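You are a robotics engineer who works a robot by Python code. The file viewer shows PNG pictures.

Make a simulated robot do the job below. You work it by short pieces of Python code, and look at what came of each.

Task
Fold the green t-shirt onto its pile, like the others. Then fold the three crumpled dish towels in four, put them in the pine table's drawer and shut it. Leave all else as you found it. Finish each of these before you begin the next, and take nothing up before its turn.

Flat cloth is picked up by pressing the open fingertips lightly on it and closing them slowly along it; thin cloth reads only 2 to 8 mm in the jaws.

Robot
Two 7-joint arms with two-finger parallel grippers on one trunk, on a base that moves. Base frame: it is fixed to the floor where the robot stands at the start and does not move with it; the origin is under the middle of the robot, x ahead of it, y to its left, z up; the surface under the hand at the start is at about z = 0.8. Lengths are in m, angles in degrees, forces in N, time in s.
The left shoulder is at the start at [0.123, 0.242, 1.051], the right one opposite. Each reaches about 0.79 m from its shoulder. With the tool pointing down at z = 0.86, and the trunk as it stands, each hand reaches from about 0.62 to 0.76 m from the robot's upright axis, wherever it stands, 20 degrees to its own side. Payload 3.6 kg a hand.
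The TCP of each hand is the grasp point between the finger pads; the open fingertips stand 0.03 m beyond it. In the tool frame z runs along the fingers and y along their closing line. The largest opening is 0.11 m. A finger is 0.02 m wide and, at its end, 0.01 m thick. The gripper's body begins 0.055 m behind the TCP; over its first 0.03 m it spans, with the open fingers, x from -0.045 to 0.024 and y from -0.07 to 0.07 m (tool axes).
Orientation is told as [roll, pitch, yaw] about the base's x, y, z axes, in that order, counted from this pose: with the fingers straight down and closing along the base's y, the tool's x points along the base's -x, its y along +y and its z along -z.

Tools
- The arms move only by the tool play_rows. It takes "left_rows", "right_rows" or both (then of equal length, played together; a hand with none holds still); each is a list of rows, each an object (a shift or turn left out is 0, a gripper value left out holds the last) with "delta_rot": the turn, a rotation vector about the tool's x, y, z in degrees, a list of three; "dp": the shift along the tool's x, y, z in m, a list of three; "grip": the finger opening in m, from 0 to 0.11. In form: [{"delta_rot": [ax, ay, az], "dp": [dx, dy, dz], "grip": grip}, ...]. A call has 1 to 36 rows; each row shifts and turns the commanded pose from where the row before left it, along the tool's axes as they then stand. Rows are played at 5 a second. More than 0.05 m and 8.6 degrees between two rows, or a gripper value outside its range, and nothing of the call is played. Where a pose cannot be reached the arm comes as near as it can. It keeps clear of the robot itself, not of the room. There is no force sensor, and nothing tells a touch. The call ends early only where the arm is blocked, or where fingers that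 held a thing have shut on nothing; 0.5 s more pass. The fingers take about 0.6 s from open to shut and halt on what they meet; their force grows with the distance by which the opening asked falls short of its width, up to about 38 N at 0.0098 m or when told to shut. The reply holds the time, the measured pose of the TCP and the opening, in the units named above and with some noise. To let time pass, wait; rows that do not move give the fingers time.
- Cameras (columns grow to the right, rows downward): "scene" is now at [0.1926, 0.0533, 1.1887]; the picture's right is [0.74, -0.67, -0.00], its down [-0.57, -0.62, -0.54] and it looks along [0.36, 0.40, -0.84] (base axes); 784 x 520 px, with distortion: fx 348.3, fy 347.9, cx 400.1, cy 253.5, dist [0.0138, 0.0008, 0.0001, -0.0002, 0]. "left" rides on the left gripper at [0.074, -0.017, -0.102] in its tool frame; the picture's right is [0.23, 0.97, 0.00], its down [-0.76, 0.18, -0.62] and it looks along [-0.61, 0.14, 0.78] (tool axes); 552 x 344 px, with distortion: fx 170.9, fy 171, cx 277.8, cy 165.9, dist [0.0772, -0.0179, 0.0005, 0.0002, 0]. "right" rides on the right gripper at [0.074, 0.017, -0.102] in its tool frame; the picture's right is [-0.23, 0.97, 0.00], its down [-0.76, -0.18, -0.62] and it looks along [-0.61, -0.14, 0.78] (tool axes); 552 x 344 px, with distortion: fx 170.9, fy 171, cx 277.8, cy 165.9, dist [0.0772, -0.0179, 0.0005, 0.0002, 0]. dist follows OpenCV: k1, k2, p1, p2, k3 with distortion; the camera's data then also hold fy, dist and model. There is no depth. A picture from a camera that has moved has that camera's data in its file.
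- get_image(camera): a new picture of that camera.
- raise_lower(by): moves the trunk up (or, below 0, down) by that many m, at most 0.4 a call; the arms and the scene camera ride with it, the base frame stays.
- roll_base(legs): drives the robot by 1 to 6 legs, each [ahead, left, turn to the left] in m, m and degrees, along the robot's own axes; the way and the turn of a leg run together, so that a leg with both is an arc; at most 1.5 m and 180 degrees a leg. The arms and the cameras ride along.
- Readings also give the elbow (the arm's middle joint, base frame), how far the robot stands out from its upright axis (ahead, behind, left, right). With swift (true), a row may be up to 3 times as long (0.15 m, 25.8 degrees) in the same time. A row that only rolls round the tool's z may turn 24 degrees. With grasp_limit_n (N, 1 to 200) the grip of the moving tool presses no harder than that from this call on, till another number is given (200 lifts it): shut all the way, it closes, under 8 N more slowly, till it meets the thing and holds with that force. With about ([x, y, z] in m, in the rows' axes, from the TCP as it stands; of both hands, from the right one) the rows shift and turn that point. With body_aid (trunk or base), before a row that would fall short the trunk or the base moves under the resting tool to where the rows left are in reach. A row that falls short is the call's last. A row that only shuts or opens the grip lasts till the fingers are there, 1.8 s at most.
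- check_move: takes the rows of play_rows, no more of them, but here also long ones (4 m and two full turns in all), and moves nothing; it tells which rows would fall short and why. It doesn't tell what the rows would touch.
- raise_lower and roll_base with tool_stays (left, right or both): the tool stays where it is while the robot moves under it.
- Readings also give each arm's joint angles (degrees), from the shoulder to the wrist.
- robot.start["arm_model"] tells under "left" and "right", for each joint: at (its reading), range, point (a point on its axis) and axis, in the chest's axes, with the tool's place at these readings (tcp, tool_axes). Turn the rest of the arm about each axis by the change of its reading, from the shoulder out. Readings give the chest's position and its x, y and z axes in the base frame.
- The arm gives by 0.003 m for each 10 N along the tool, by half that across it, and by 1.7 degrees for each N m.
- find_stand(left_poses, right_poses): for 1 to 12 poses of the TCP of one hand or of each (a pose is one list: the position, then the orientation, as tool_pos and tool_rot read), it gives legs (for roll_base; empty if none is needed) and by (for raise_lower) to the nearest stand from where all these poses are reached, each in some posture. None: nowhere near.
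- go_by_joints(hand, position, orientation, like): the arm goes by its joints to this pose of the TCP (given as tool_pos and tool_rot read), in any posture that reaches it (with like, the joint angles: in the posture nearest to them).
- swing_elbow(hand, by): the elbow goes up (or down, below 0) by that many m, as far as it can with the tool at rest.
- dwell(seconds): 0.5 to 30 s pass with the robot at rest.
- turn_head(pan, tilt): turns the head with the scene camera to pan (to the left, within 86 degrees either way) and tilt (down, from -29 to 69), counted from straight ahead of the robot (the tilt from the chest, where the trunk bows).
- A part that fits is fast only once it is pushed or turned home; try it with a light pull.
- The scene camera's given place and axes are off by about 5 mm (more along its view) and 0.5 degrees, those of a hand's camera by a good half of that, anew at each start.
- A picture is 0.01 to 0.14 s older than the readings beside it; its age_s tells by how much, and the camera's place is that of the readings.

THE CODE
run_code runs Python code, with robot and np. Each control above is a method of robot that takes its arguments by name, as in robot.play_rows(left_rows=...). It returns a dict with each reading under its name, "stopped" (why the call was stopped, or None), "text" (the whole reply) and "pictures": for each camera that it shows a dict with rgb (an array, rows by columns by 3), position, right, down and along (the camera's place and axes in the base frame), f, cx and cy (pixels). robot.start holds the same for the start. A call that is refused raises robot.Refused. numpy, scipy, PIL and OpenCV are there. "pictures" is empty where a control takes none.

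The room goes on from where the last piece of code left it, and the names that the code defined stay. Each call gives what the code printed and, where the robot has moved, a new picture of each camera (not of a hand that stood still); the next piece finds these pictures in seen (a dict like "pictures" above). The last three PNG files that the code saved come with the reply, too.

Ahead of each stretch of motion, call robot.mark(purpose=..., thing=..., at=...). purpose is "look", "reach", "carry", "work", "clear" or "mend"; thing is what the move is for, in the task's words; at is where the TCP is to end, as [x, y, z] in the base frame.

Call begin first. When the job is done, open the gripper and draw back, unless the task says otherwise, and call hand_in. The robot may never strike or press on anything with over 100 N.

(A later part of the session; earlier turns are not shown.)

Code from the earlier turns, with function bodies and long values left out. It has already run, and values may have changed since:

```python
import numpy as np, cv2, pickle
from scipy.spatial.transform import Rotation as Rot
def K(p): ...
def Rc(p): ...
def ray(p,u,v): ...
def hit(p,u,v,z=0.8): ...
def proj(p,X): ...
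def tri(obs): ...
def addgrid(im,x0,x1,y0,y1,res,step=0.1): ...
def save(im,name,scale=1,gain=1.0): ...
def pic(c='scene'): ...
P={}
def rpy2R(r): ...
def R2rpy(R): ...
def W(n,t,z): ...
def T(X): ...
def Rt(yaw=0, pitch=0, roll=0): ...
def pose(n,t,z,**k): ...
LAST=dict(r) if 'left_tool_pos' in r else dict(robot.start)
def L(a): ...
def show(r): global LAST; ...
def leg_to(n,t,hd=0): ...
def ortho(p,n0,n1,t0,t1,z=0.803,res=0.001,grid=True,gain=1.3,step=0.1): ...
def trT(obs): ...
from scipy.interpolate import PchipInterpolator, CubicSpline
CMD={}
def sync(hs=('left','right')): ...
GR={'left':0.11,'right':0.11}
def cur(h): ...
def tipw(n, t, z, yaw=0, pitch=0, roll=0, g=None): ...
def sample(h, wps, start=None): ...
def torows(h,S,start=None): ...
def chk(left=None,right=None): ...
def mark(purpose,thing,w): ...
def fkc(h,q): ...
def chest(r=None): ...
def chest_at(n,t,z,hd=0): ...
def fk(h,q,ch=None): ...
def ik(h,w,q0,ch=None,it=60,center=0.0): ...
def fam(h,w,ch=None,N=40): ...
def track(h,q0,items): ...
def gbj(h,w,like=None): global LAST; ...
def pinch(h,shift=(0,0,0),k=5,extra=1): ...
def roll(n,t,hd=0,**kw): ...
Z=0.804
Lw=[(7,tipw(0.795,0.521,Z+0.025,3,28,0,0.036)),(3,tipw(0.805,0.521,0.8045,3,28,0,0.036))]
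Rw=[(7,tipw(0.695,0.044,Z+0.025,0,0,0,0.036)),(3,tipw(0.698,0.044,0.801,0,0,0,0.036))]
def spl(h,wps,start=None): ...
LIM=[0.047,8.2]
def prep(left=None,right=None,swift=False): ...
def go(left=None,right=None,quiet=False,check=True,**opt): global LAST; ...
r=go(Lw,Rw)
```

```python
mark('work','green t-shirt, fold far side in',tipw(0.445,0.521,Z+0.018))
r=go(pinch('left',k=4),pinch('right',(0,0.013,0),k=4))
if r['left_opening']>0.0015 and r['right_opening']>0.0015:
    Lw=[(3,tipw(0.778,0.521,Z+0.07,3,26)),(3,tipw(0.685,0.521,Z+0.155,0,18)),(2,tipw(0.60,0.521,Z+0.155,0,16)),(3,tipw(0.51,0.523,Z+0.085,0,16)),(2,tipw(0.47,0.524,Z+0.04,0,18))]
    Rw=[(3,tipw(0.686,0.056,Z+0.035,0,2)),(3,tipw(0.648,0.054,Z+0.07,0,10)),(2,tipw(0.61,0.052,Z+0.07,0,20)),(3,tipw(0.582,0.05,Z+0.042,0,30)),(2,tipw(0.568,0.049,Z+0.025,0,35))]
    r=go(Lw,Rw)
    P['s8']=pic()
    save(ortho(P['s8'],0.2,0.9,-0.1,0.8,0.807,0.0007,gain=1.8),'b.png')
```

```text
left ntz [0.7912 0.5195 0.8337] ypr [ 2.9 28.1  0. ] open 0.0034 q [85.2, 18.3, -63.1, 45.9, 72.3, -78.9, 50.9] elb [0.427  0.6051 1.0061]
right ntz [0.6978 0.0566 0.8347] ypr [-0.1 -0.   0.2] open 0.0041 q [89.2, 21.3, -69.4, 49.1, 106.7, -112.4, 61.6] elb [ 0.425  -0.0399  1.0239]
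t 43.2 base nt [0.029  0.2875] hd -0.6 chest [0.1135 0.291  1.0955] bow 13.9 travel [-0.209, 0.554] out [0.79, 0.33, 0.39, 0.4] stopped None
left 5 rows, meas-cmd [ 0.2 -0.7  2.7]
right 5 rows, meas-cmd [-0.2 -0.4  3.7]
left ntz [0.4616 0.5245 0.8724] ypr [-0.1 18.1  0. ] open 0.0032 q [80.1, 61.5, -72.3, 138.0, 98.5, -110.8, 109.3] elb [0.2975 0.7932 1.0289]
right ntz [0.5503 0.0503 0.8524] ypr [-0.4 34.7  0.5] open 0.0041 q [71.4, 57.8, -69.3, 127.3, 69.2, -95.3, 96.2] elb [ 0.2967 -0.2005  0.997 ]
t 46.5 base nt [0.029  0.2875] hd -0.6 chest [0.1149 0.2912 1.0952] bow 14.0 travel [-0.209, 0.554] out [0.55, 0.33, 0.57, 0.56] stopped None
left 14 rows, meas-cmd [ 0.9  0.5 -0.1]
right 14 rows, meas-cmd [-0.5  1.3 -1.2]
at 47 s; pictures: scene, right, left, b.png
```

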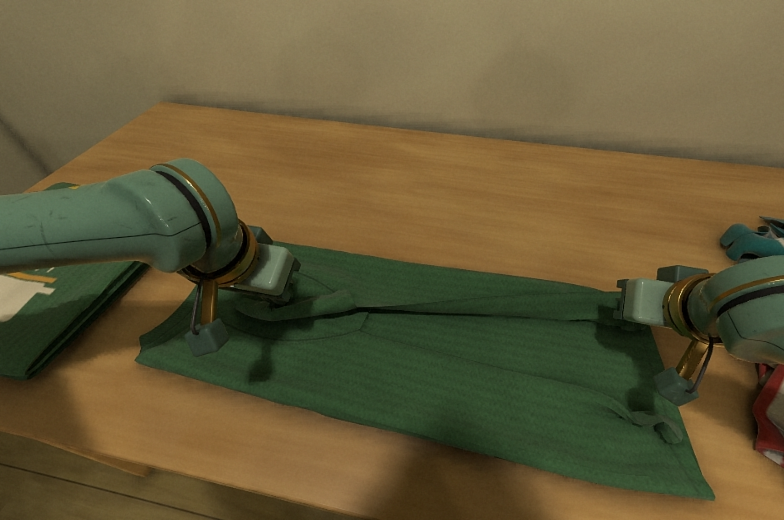

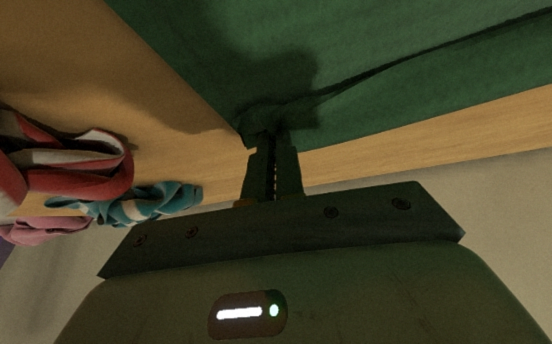

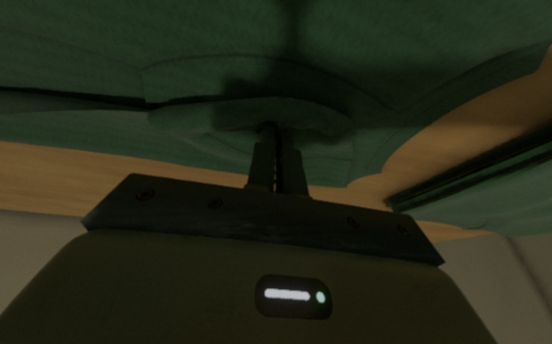

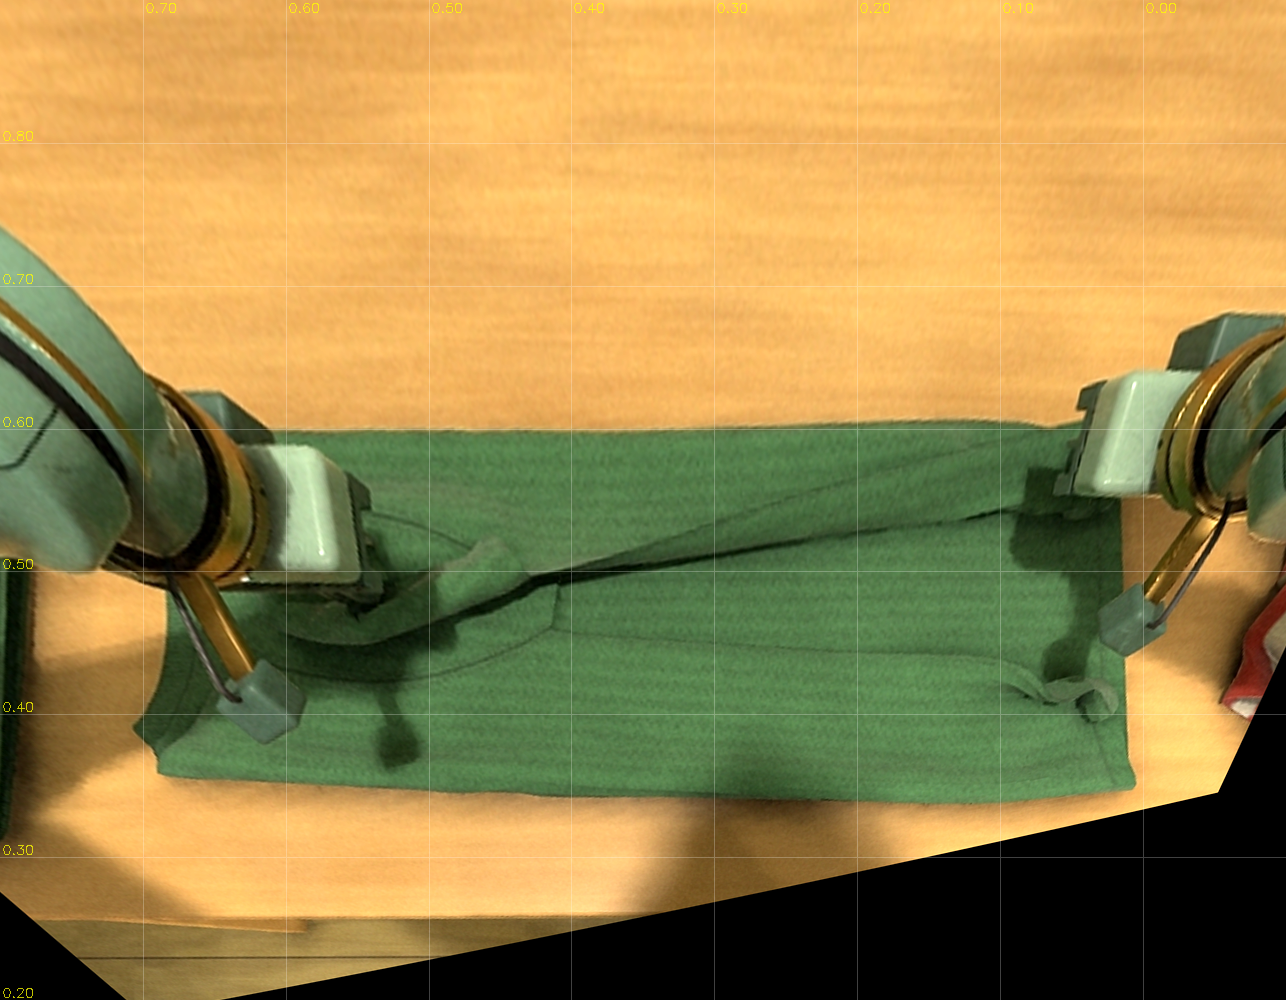

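```python
Lw=[(4,tipw(0.425,0.526,Z+0.024,0,12))]
Rw=[(4,tipw(0.535,0.047,Z+0.016,0,32))]
r=go(Lw,Rw)
P['s9']=pic();P['l9']=pic('left');P['r9']=pic('right')
save(ortho(P['s9'],0.2,0.9,-0.1,0.8,0.807,0.0007,gain=1.8),'b.png')
save(np.vstack([P['l9']['rgb'][0:200,100:460],P['r9']['rgb'][0:200,100:460]]),'a.png',3,2.5)
```

```text
left ntz [0.4195 0.5265 0.857 ] ypr [-0.1 11.8  0.2] open 0.0034 q [79.1, 63.7, -74.7, 142.2, 102.6, -111.7, 112.6] elb [0.2868 0.7994 1.0289]
right ntz [0.5194 0.0479 0.8444] ypr [-0.2 31.9  0.1] open 0.0041 q [70.0, 60.4, -70.0, 132.0, 71.3, -97.7, 99.3] elb [ 0.2853 -0.2088  0.9991]
t 47.8 base nt [0.029  0.2875] hd -0.6 chest [0.1148 0.2912 1.0952] bow 14.0 travel [-0.209, 0.554] out [0.52, 0.33, 0.58, 0.57] stopped None
left 4 rows, meas-cmd [ 0.7  0.5 -0.3]
right 4 rows, meas-cmd [ 0.3  0.9 -1. ]
at 48 s; pictures: scene, right, left, b.png, a.png
```

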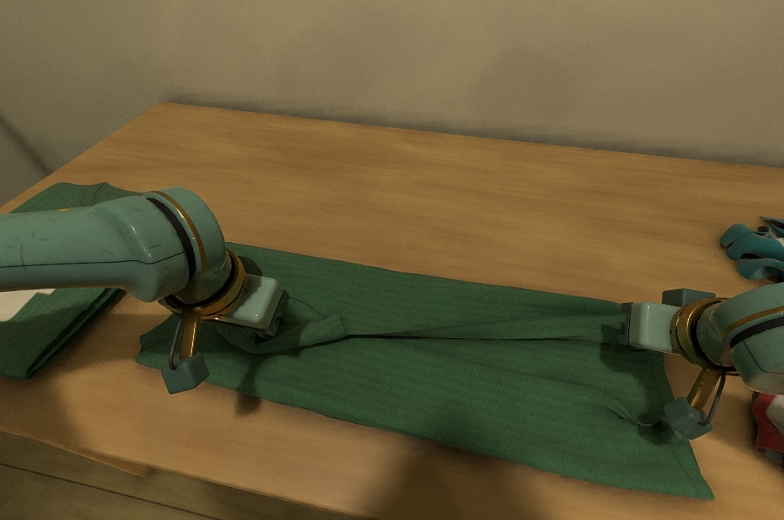

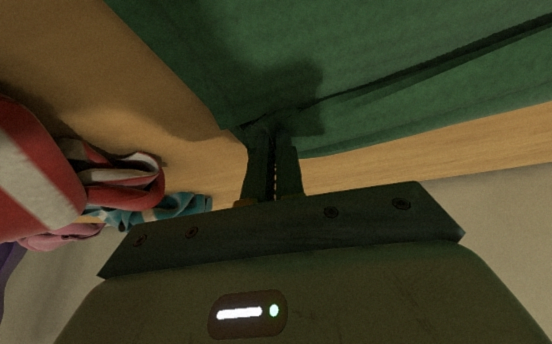

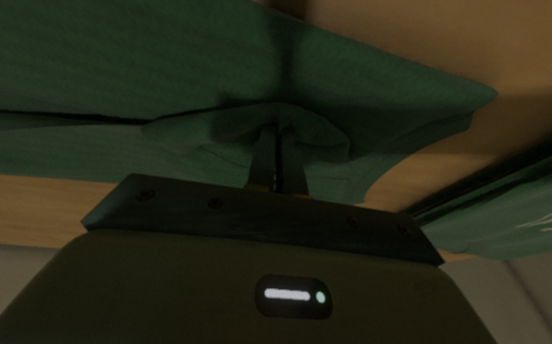

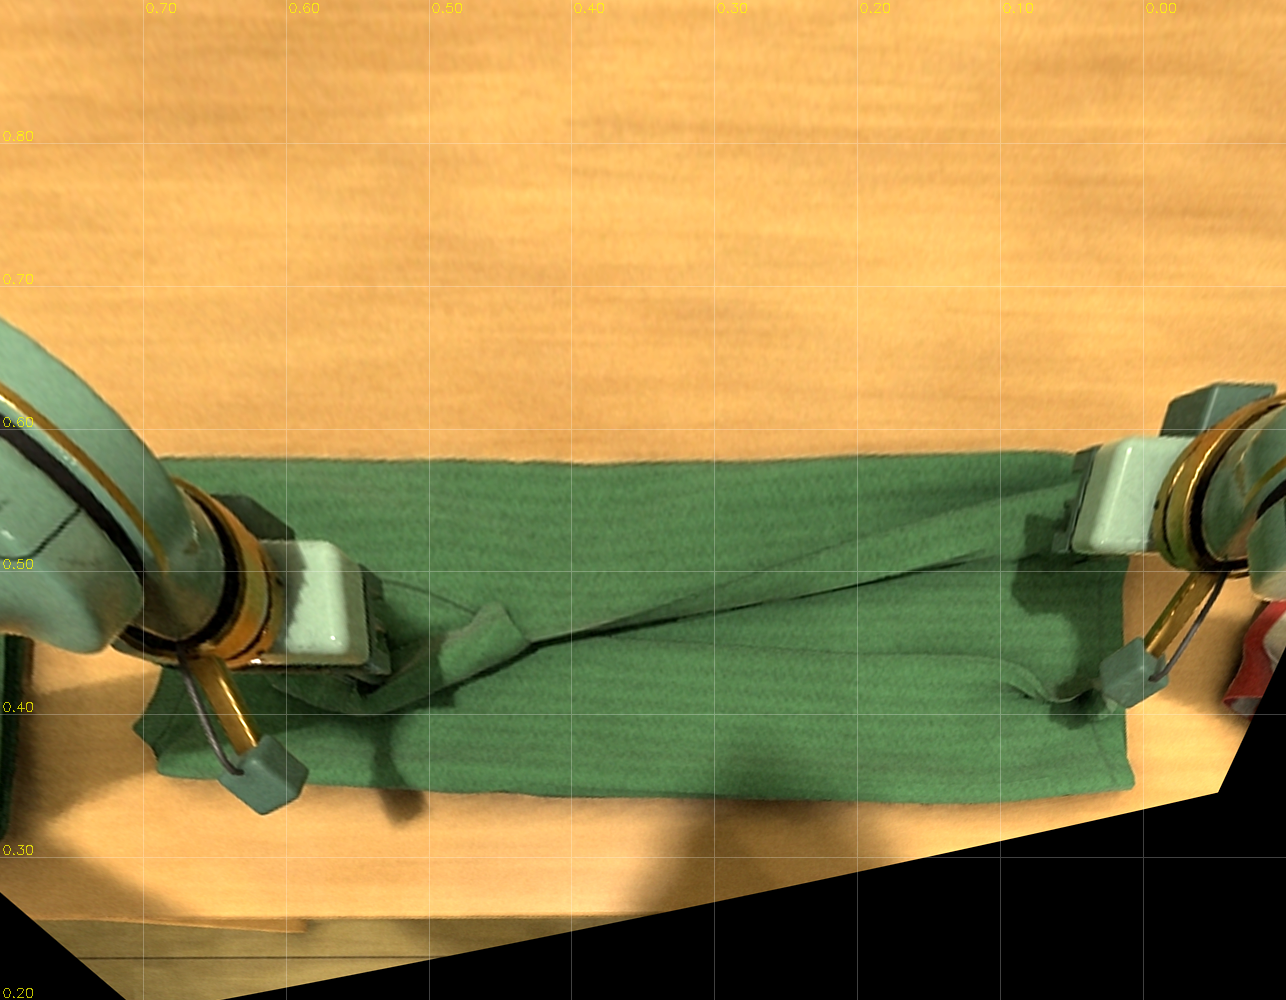

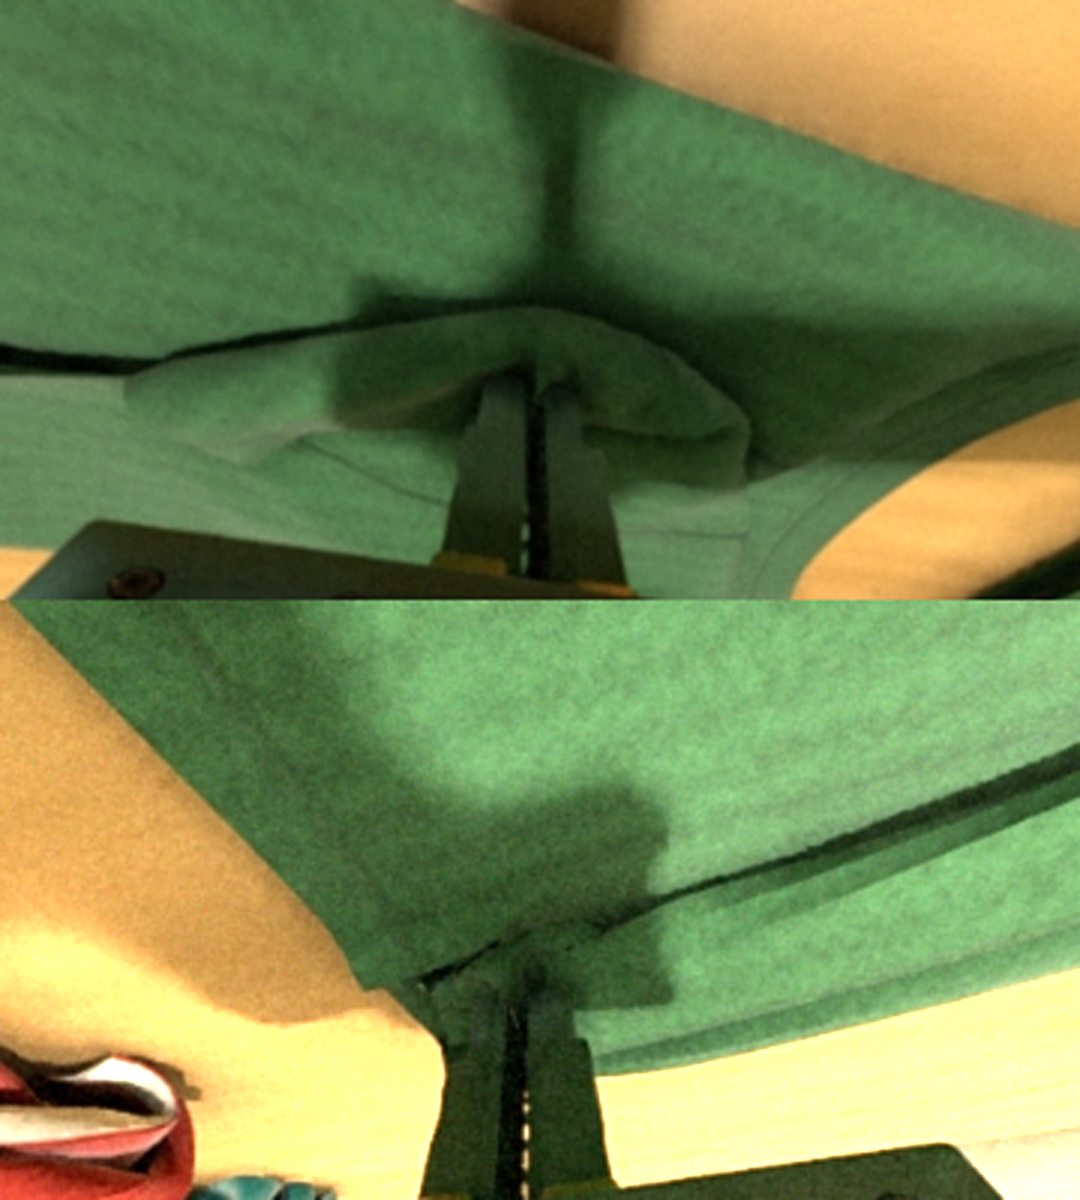

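```python
Lw=[(4,tipw(0.54,0.524,Z+0.125,0,20)),(3,tipw(0.635,0.522,Z+0.15,0,24)),(3,tipw(0.56,0.524,Z+0.10,0,28)),(3,tipw(0.505,0.526,Z+0.045,0,30))]
Rw=[(4,tipw(0.59,0.05,Z+0.055,0,34)),(3,tipw(0.636,0.051,Z+0.06,0,38)),(3,tipw(0.603,0.049,Z+0.05,0,46)),(3,tipw(0.582,0.047,Z+0.03,0,50))]
mark('mend','green t-shirt, set the far crease wider',Lw[-1][1])
r=go(Lw,Rw)
P['s9']=pic();P['l9']=pic('left');P['r9']=pic('right')
save(ortho(P['s9'],0.2,0.9,-0.1,0.8,0.807,0.0007,gain=1.8),'b.png')
save(np.vstack([P['l9']['rgb'][0:200,100:460],P['r9']['rgb'][0:200,100:460]]),'a.png',3,2.5)
```

```text
left ntz [0.4908 0.5261 0.8745] ypr [-0.1 29.8  0.4] open 0.0032 q [72.9, 61.2, -67.8, 138.8, 82.0, -107.8, 107.0] elb [0.2899 0.7923 1.0109]
right ntz [0.5594 0.047  0.8526] ypr [-0.2 49.9  0.5] open 0.0041 q [62.4, 59.9, -68.0, 130.6, 43.7, -86.4, 98.2] elb [ 0.2729 -0.2076  0.9799]
t 51.9 base nt [0.029  0.2875] hd -0.6 chest [0.1142 0.2912 1.0958] bow 14.0 travel [-0.209, 0.554] out [0.56, 0.33, 0.57, 0.57] stopped None
left 13 rows, meas-cmd [ 0.8  0.1 -0.5]
right 13 rows, meas-cmd [ 0.3 -0.  -0.7]
at 52 s; pictures: scene, right, left, b.png, a.png
```

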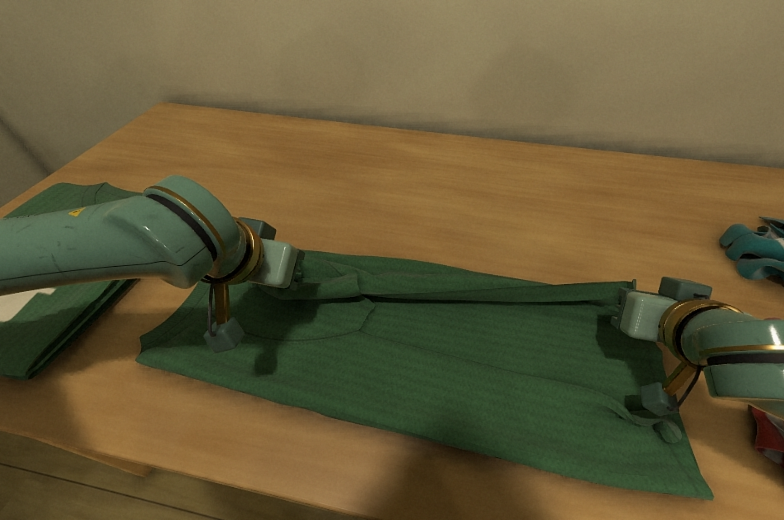

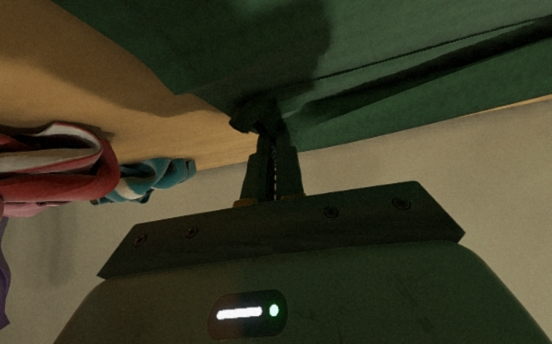

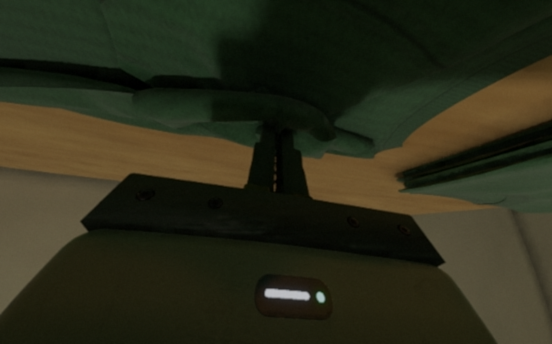

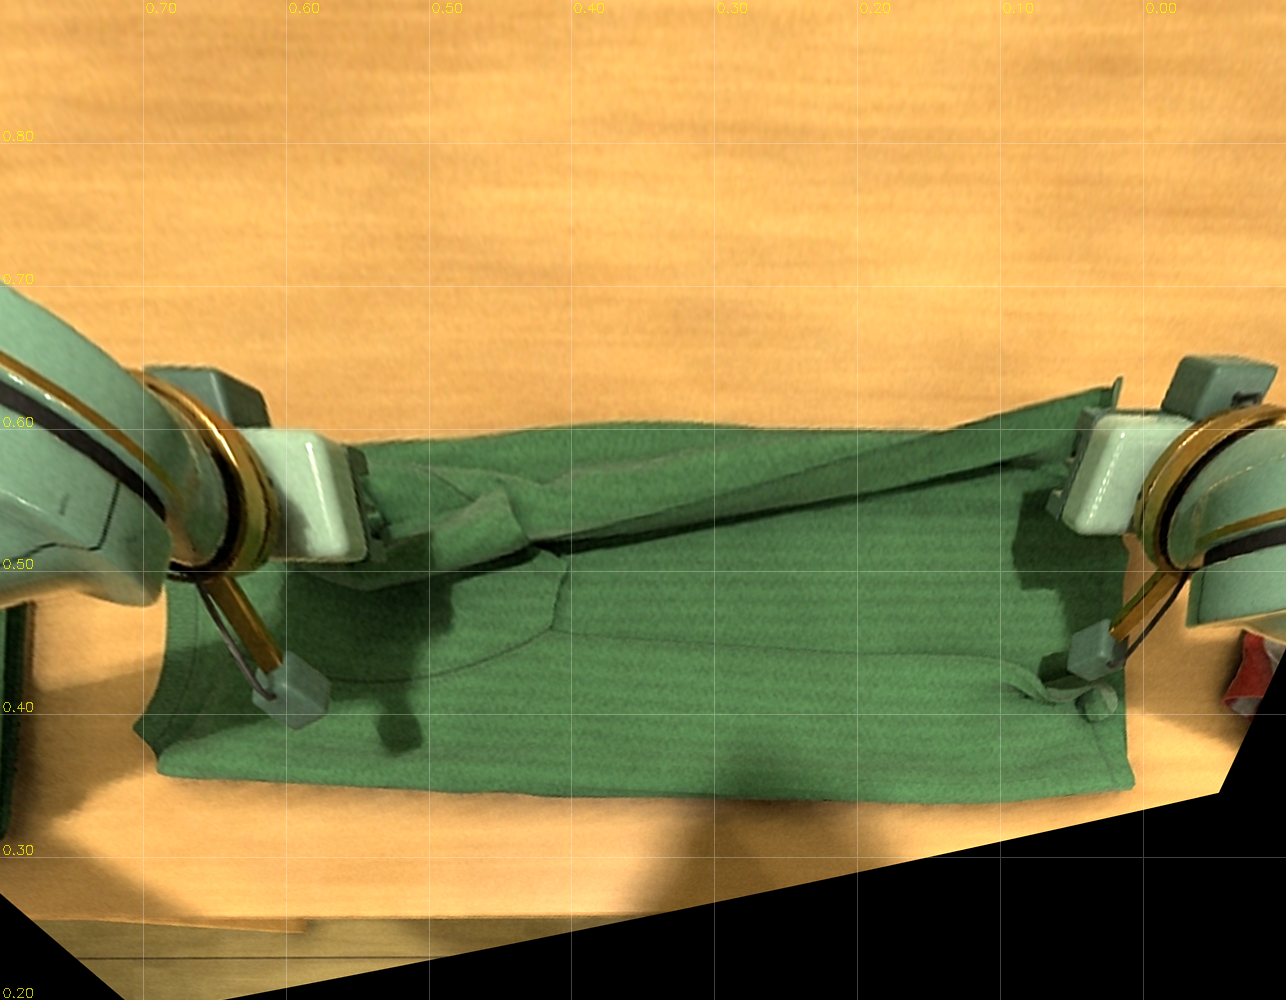

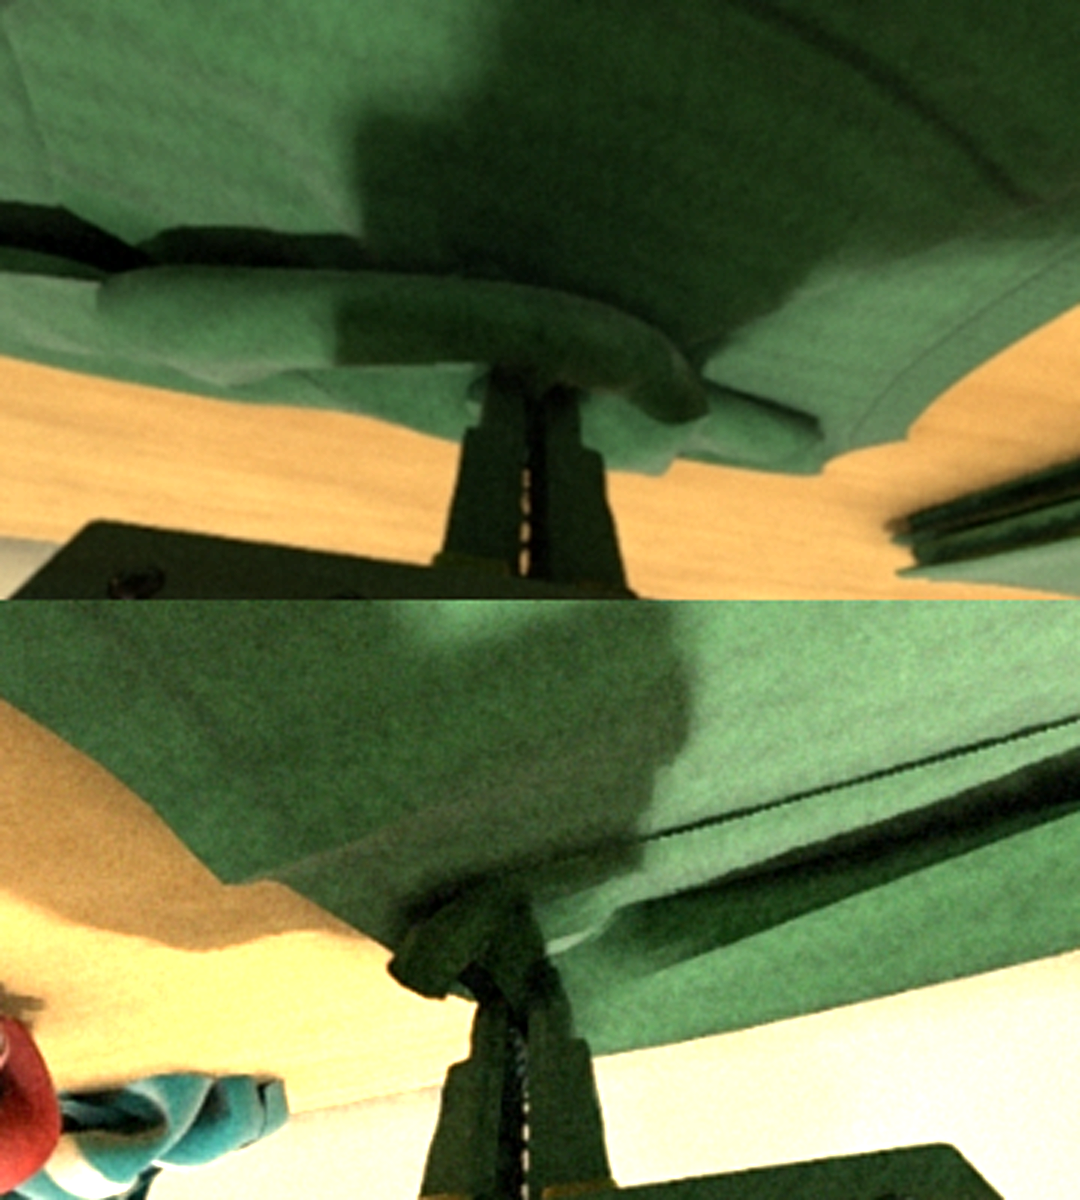

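```python
def enh(im,scale=3,g=0.6):
    im=cv2.resize(im,None,fx=scale,fy=scale,interpolation=cv2.INTER_CUBIC).astype(float)/255
    im=im**g; lo,hi=np.percentile(im,0.5),np.percentile(im,99.5)
    return (np.clip((im-lo)/(hi-lo),0,1)*255).astype(np.uint8)
def avg(c,n=6):
    ps=[pic(c) for i in range(n)]; p=dict(ps[0]); p['rgb']=np.mean([q['rgb'] for q in ps],0).round().astype(np.uint8); return p
P['r9']=avg('right');P['l9']=avg('left');P['s9']=avg('scene')
save(enh(P['r9']['rgb'][0:200,60:552]),'a.png');save(enh(P['l9']['rgb'][0:200,0:460]),'b.png');save(enh(P['s9']['rgb'][220:400,240:680],3.6),'c.png')
print(T(hit(P['r9'],176,94,0.806)),T(hit(P['r9'],190,93,0.806)))
```

```text
[ 0.5272 -0.0014  0.806 ] [0.5294 0.0058 0.806 ]
at 52 s; pictures: a.png, b.png, c.png
```

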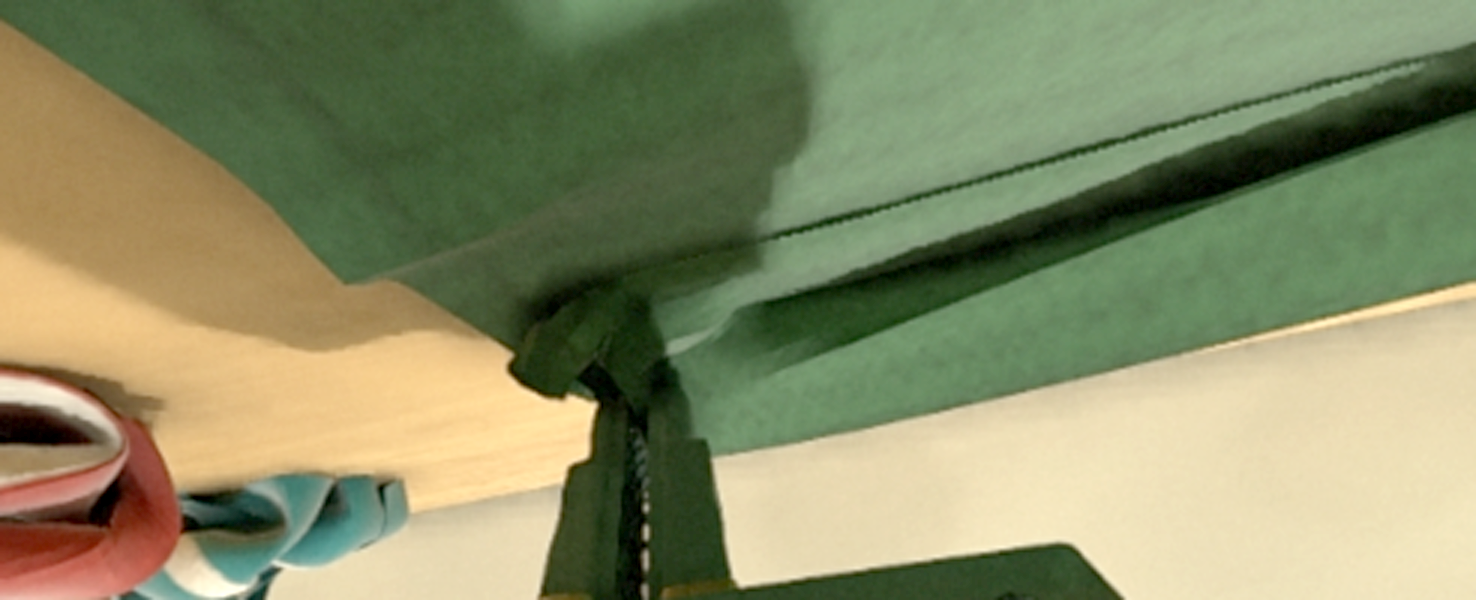

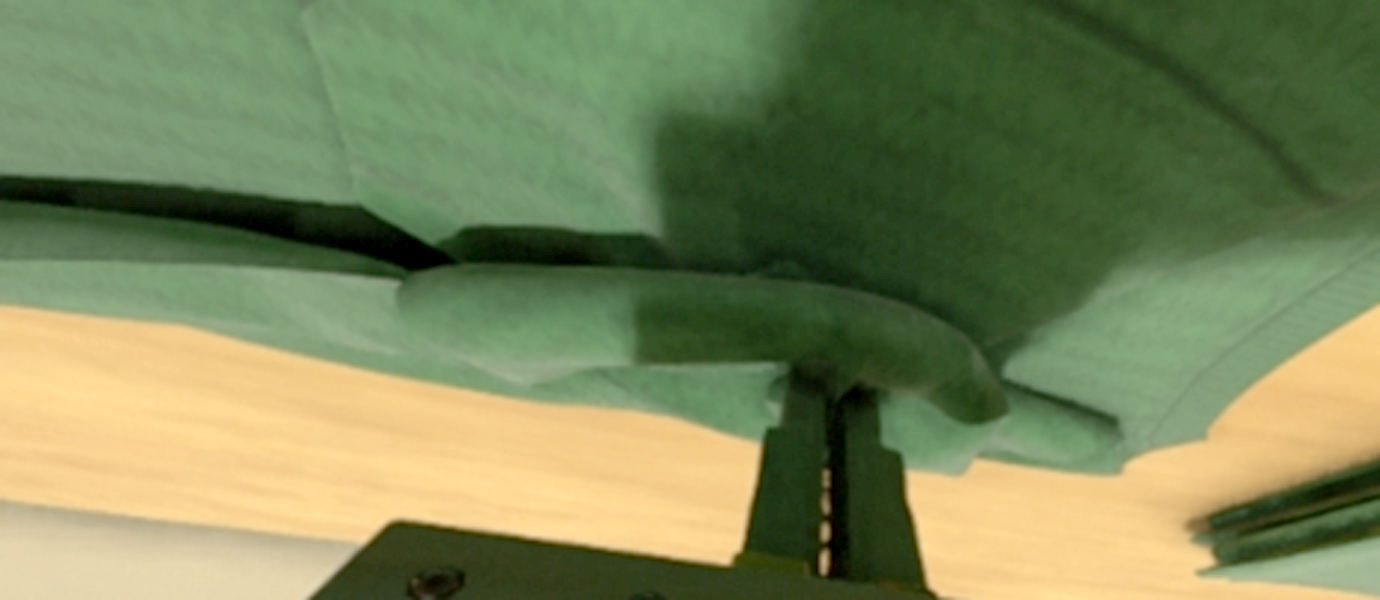

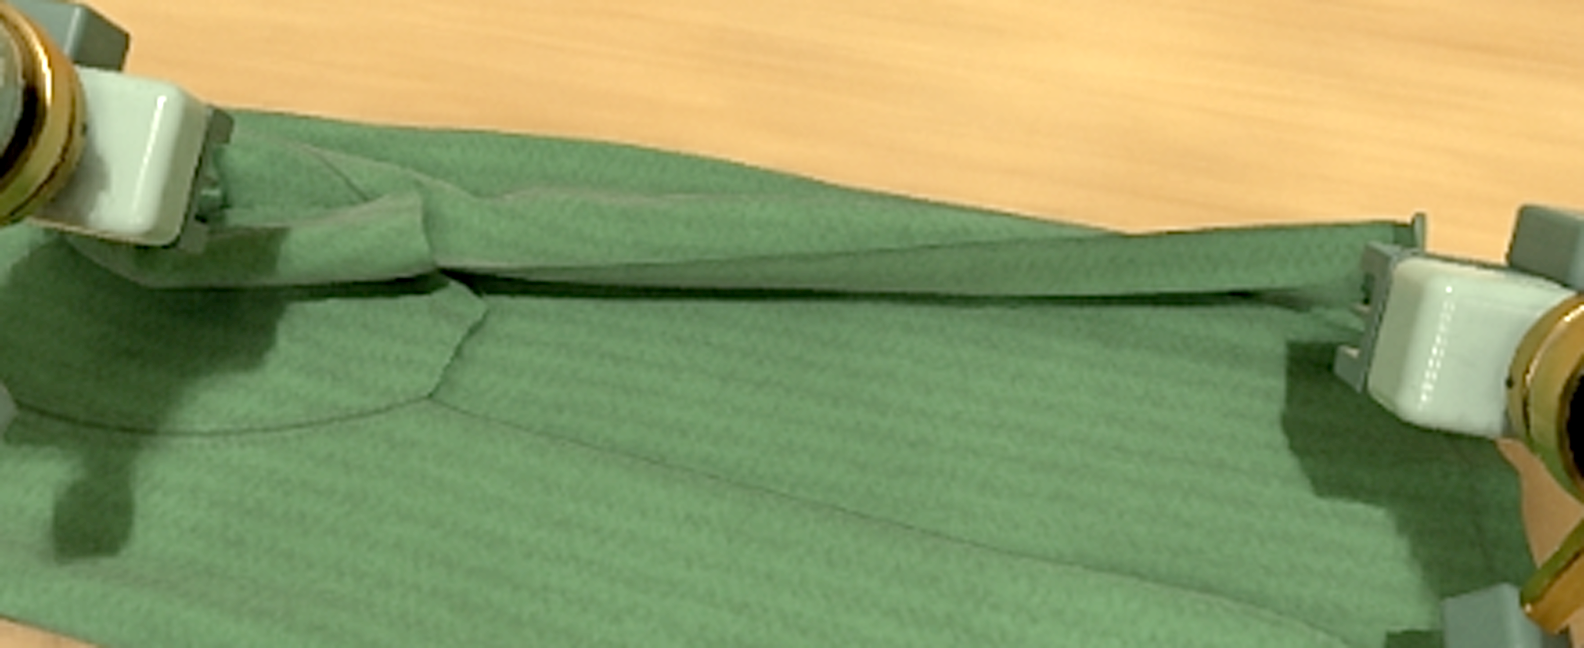

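```python
Lw=[(3,tipw(0.60,0.523,Z+0.12,0,28)),(3,tipw(0.73,0.521,Z+0.10,2,28)),(4,tipw(0.803,0.521,Z+0.04,3,29))]
Rw=[(3,tipw(0.62,0.05,Z+0.05,0,36)),(3,tipw(0.675,0.053,Z+0.045,0,18)),(4,tipw(0.706,0.055,Z+0.02,0,4))]
mark('mend','green t-shirt, smooth the far flap',Lw[-1][1])
r=go(Lw,Rw)
P['s10']=avg('scene',3);P['r10']=pic('right')
save(ortho(P['s10'],0.2,0.9,-0.1,0.8,0.807,0.0007,gain=1.8),'b.png')
```

```text
left ntz [0.7894 0.5207 0.8696] ypr [ 2.8 28.9  0.1] open 0.0032 q [86.7, 20.4, -61.1, 51.5, 73.6, -84.8, 54.4] elb [0.4265 0.6165 1.0159]
right ntz [0.7043 0.0548 0.8531] ypr [0.  3.7 0.2] open 0.0041 q [89.1, 23.3, -66.7, 54.0, 104.1, -112.3, 63.3] elb [ 0.4222 -0.0505  1.0261]
t 54.7 base nt [0.029  0.2875] hd -0.6 chest [0.1144 0.2912 1.0958] bow 14.0 travel [-0.209, 0.554] out [0.78, 0.33, 0.4, 0.42] stopped None
left 11 rows, meas-cmd [ 0.9  0.5 -0.6]
right 11 rows, meas-cmd [ 0.4 -0.2 -0.8]
at 55 s; pictures: scene, right, left, b.png
```

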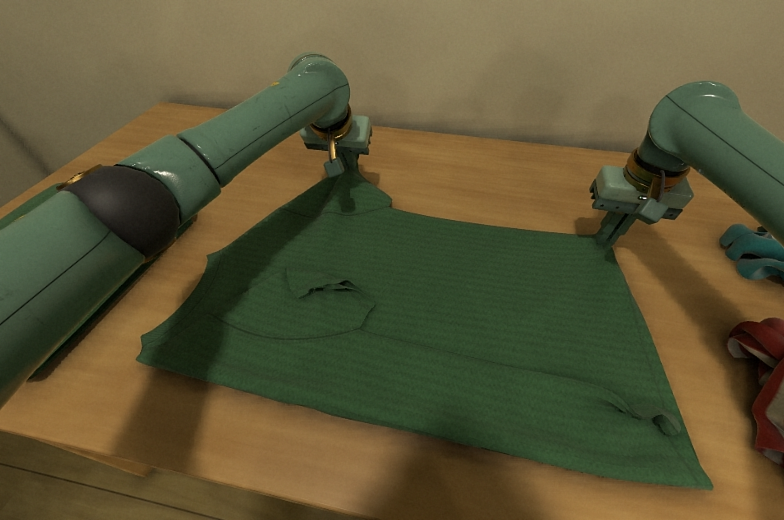

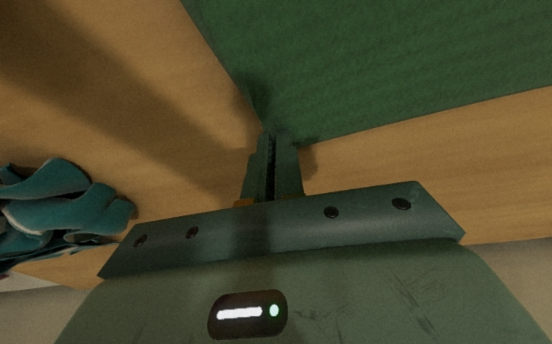

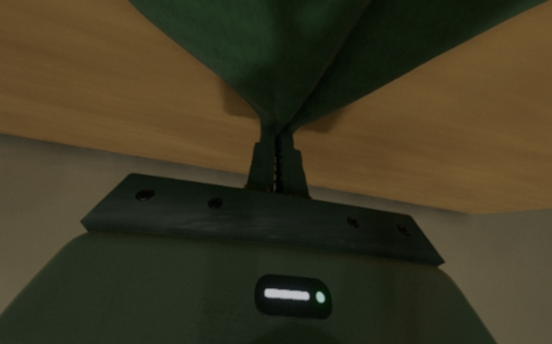

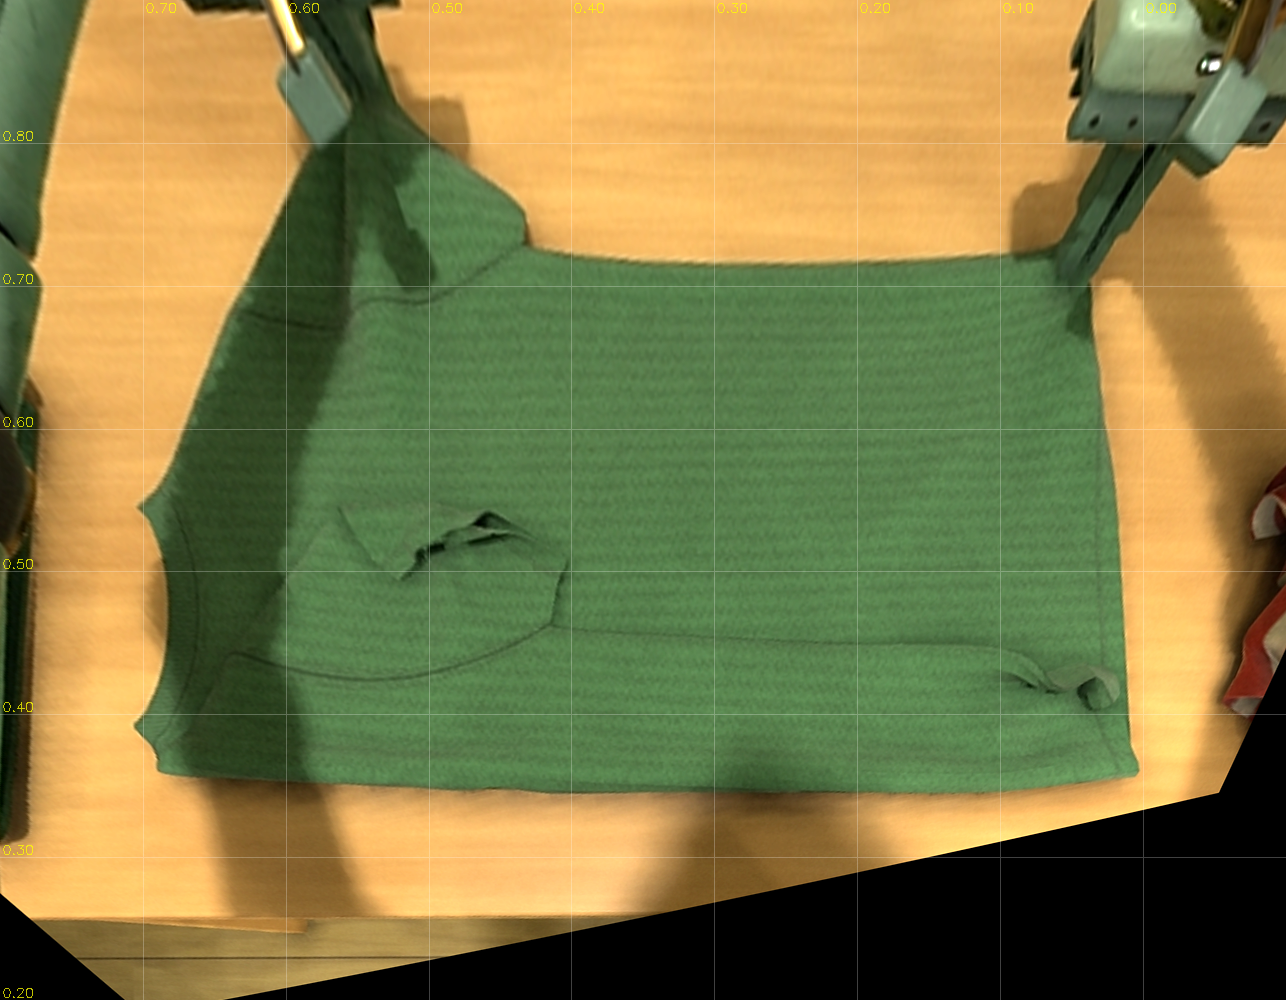

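```python
Lw=[(3,tipw(0.755,0.521,Z+0.10,3,28)),(2,tipw(0.68,0.521,Z+0.145,0,26)),(2,tipw(0.61,0.521,Z+0.145,0,26)),(3,tipw(0.535,0.523,Z+0.09,0,28)),(2,tipw(0.493,0.525,Z+0.047,0,30))]
Rw=[(3,tipw(0.685,0.055,Z+0.045,0,12)),(2,tipw(0.655,0.054,Z+0.066,0,22)),(2,tipw(0.622,0.052,Z+0.068,0,32)),(3,tipw(0.592,0.05,Z+0.05,0,45)),(2,tipw(0.574,0.048,Z+0.034,0,50))]
mark('work','green t-shirt, fold far side in',Lw[-1][1])
r=go(Lw,Rw)
P['s10']=avg('scene',3);P['r10']=avg('right',3);P['l10']=avg('left',3)
save(ortho(P['s10'],0.2,0.9,-0.1,0.8,0.807,0.0007,gain=1.8),'b.png')
save(np.vstack([enh(P['l10']['rgb'][0:200,60:500]),enh(P['r10']['rgb'][0:200,60:500])]),'a.png')
```

```text
left ntz [0.4789 0.5254 0.876 ] ypr [-0.2 29.8  0.4] open 0.0034 q [72.0, 61.9, -67.0, 141.4, 82.8, -109.6, 109.1] elb [0.2867 0.7951 1.0101]
right ntz [0.5516 0.0486 0.8567] ypr [-0.5 49.8  0.5] open 0.0039 q [63.7, 60.5, -69.3, 132.8, 44.6, -88.6, 100.7] elb [ 0.2737 -0.2089  0.984 ]
t 58.1 base nt [0.029  0.2875] hd -0.6 chest [0.1148 0.2912 1.0949] bow 14.0 travel [-0.209, 0.554] out [0.56, 0.33, 0.57, 0.57] stopped None
left 13 rows, meas-cmd [ 0.9  0.4 -1. ]
right 13 rows, meas-cmd [ 0.6  0.6 -0.6]
at 58 s; pictures: scene, right, left, b.png, a.png
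```

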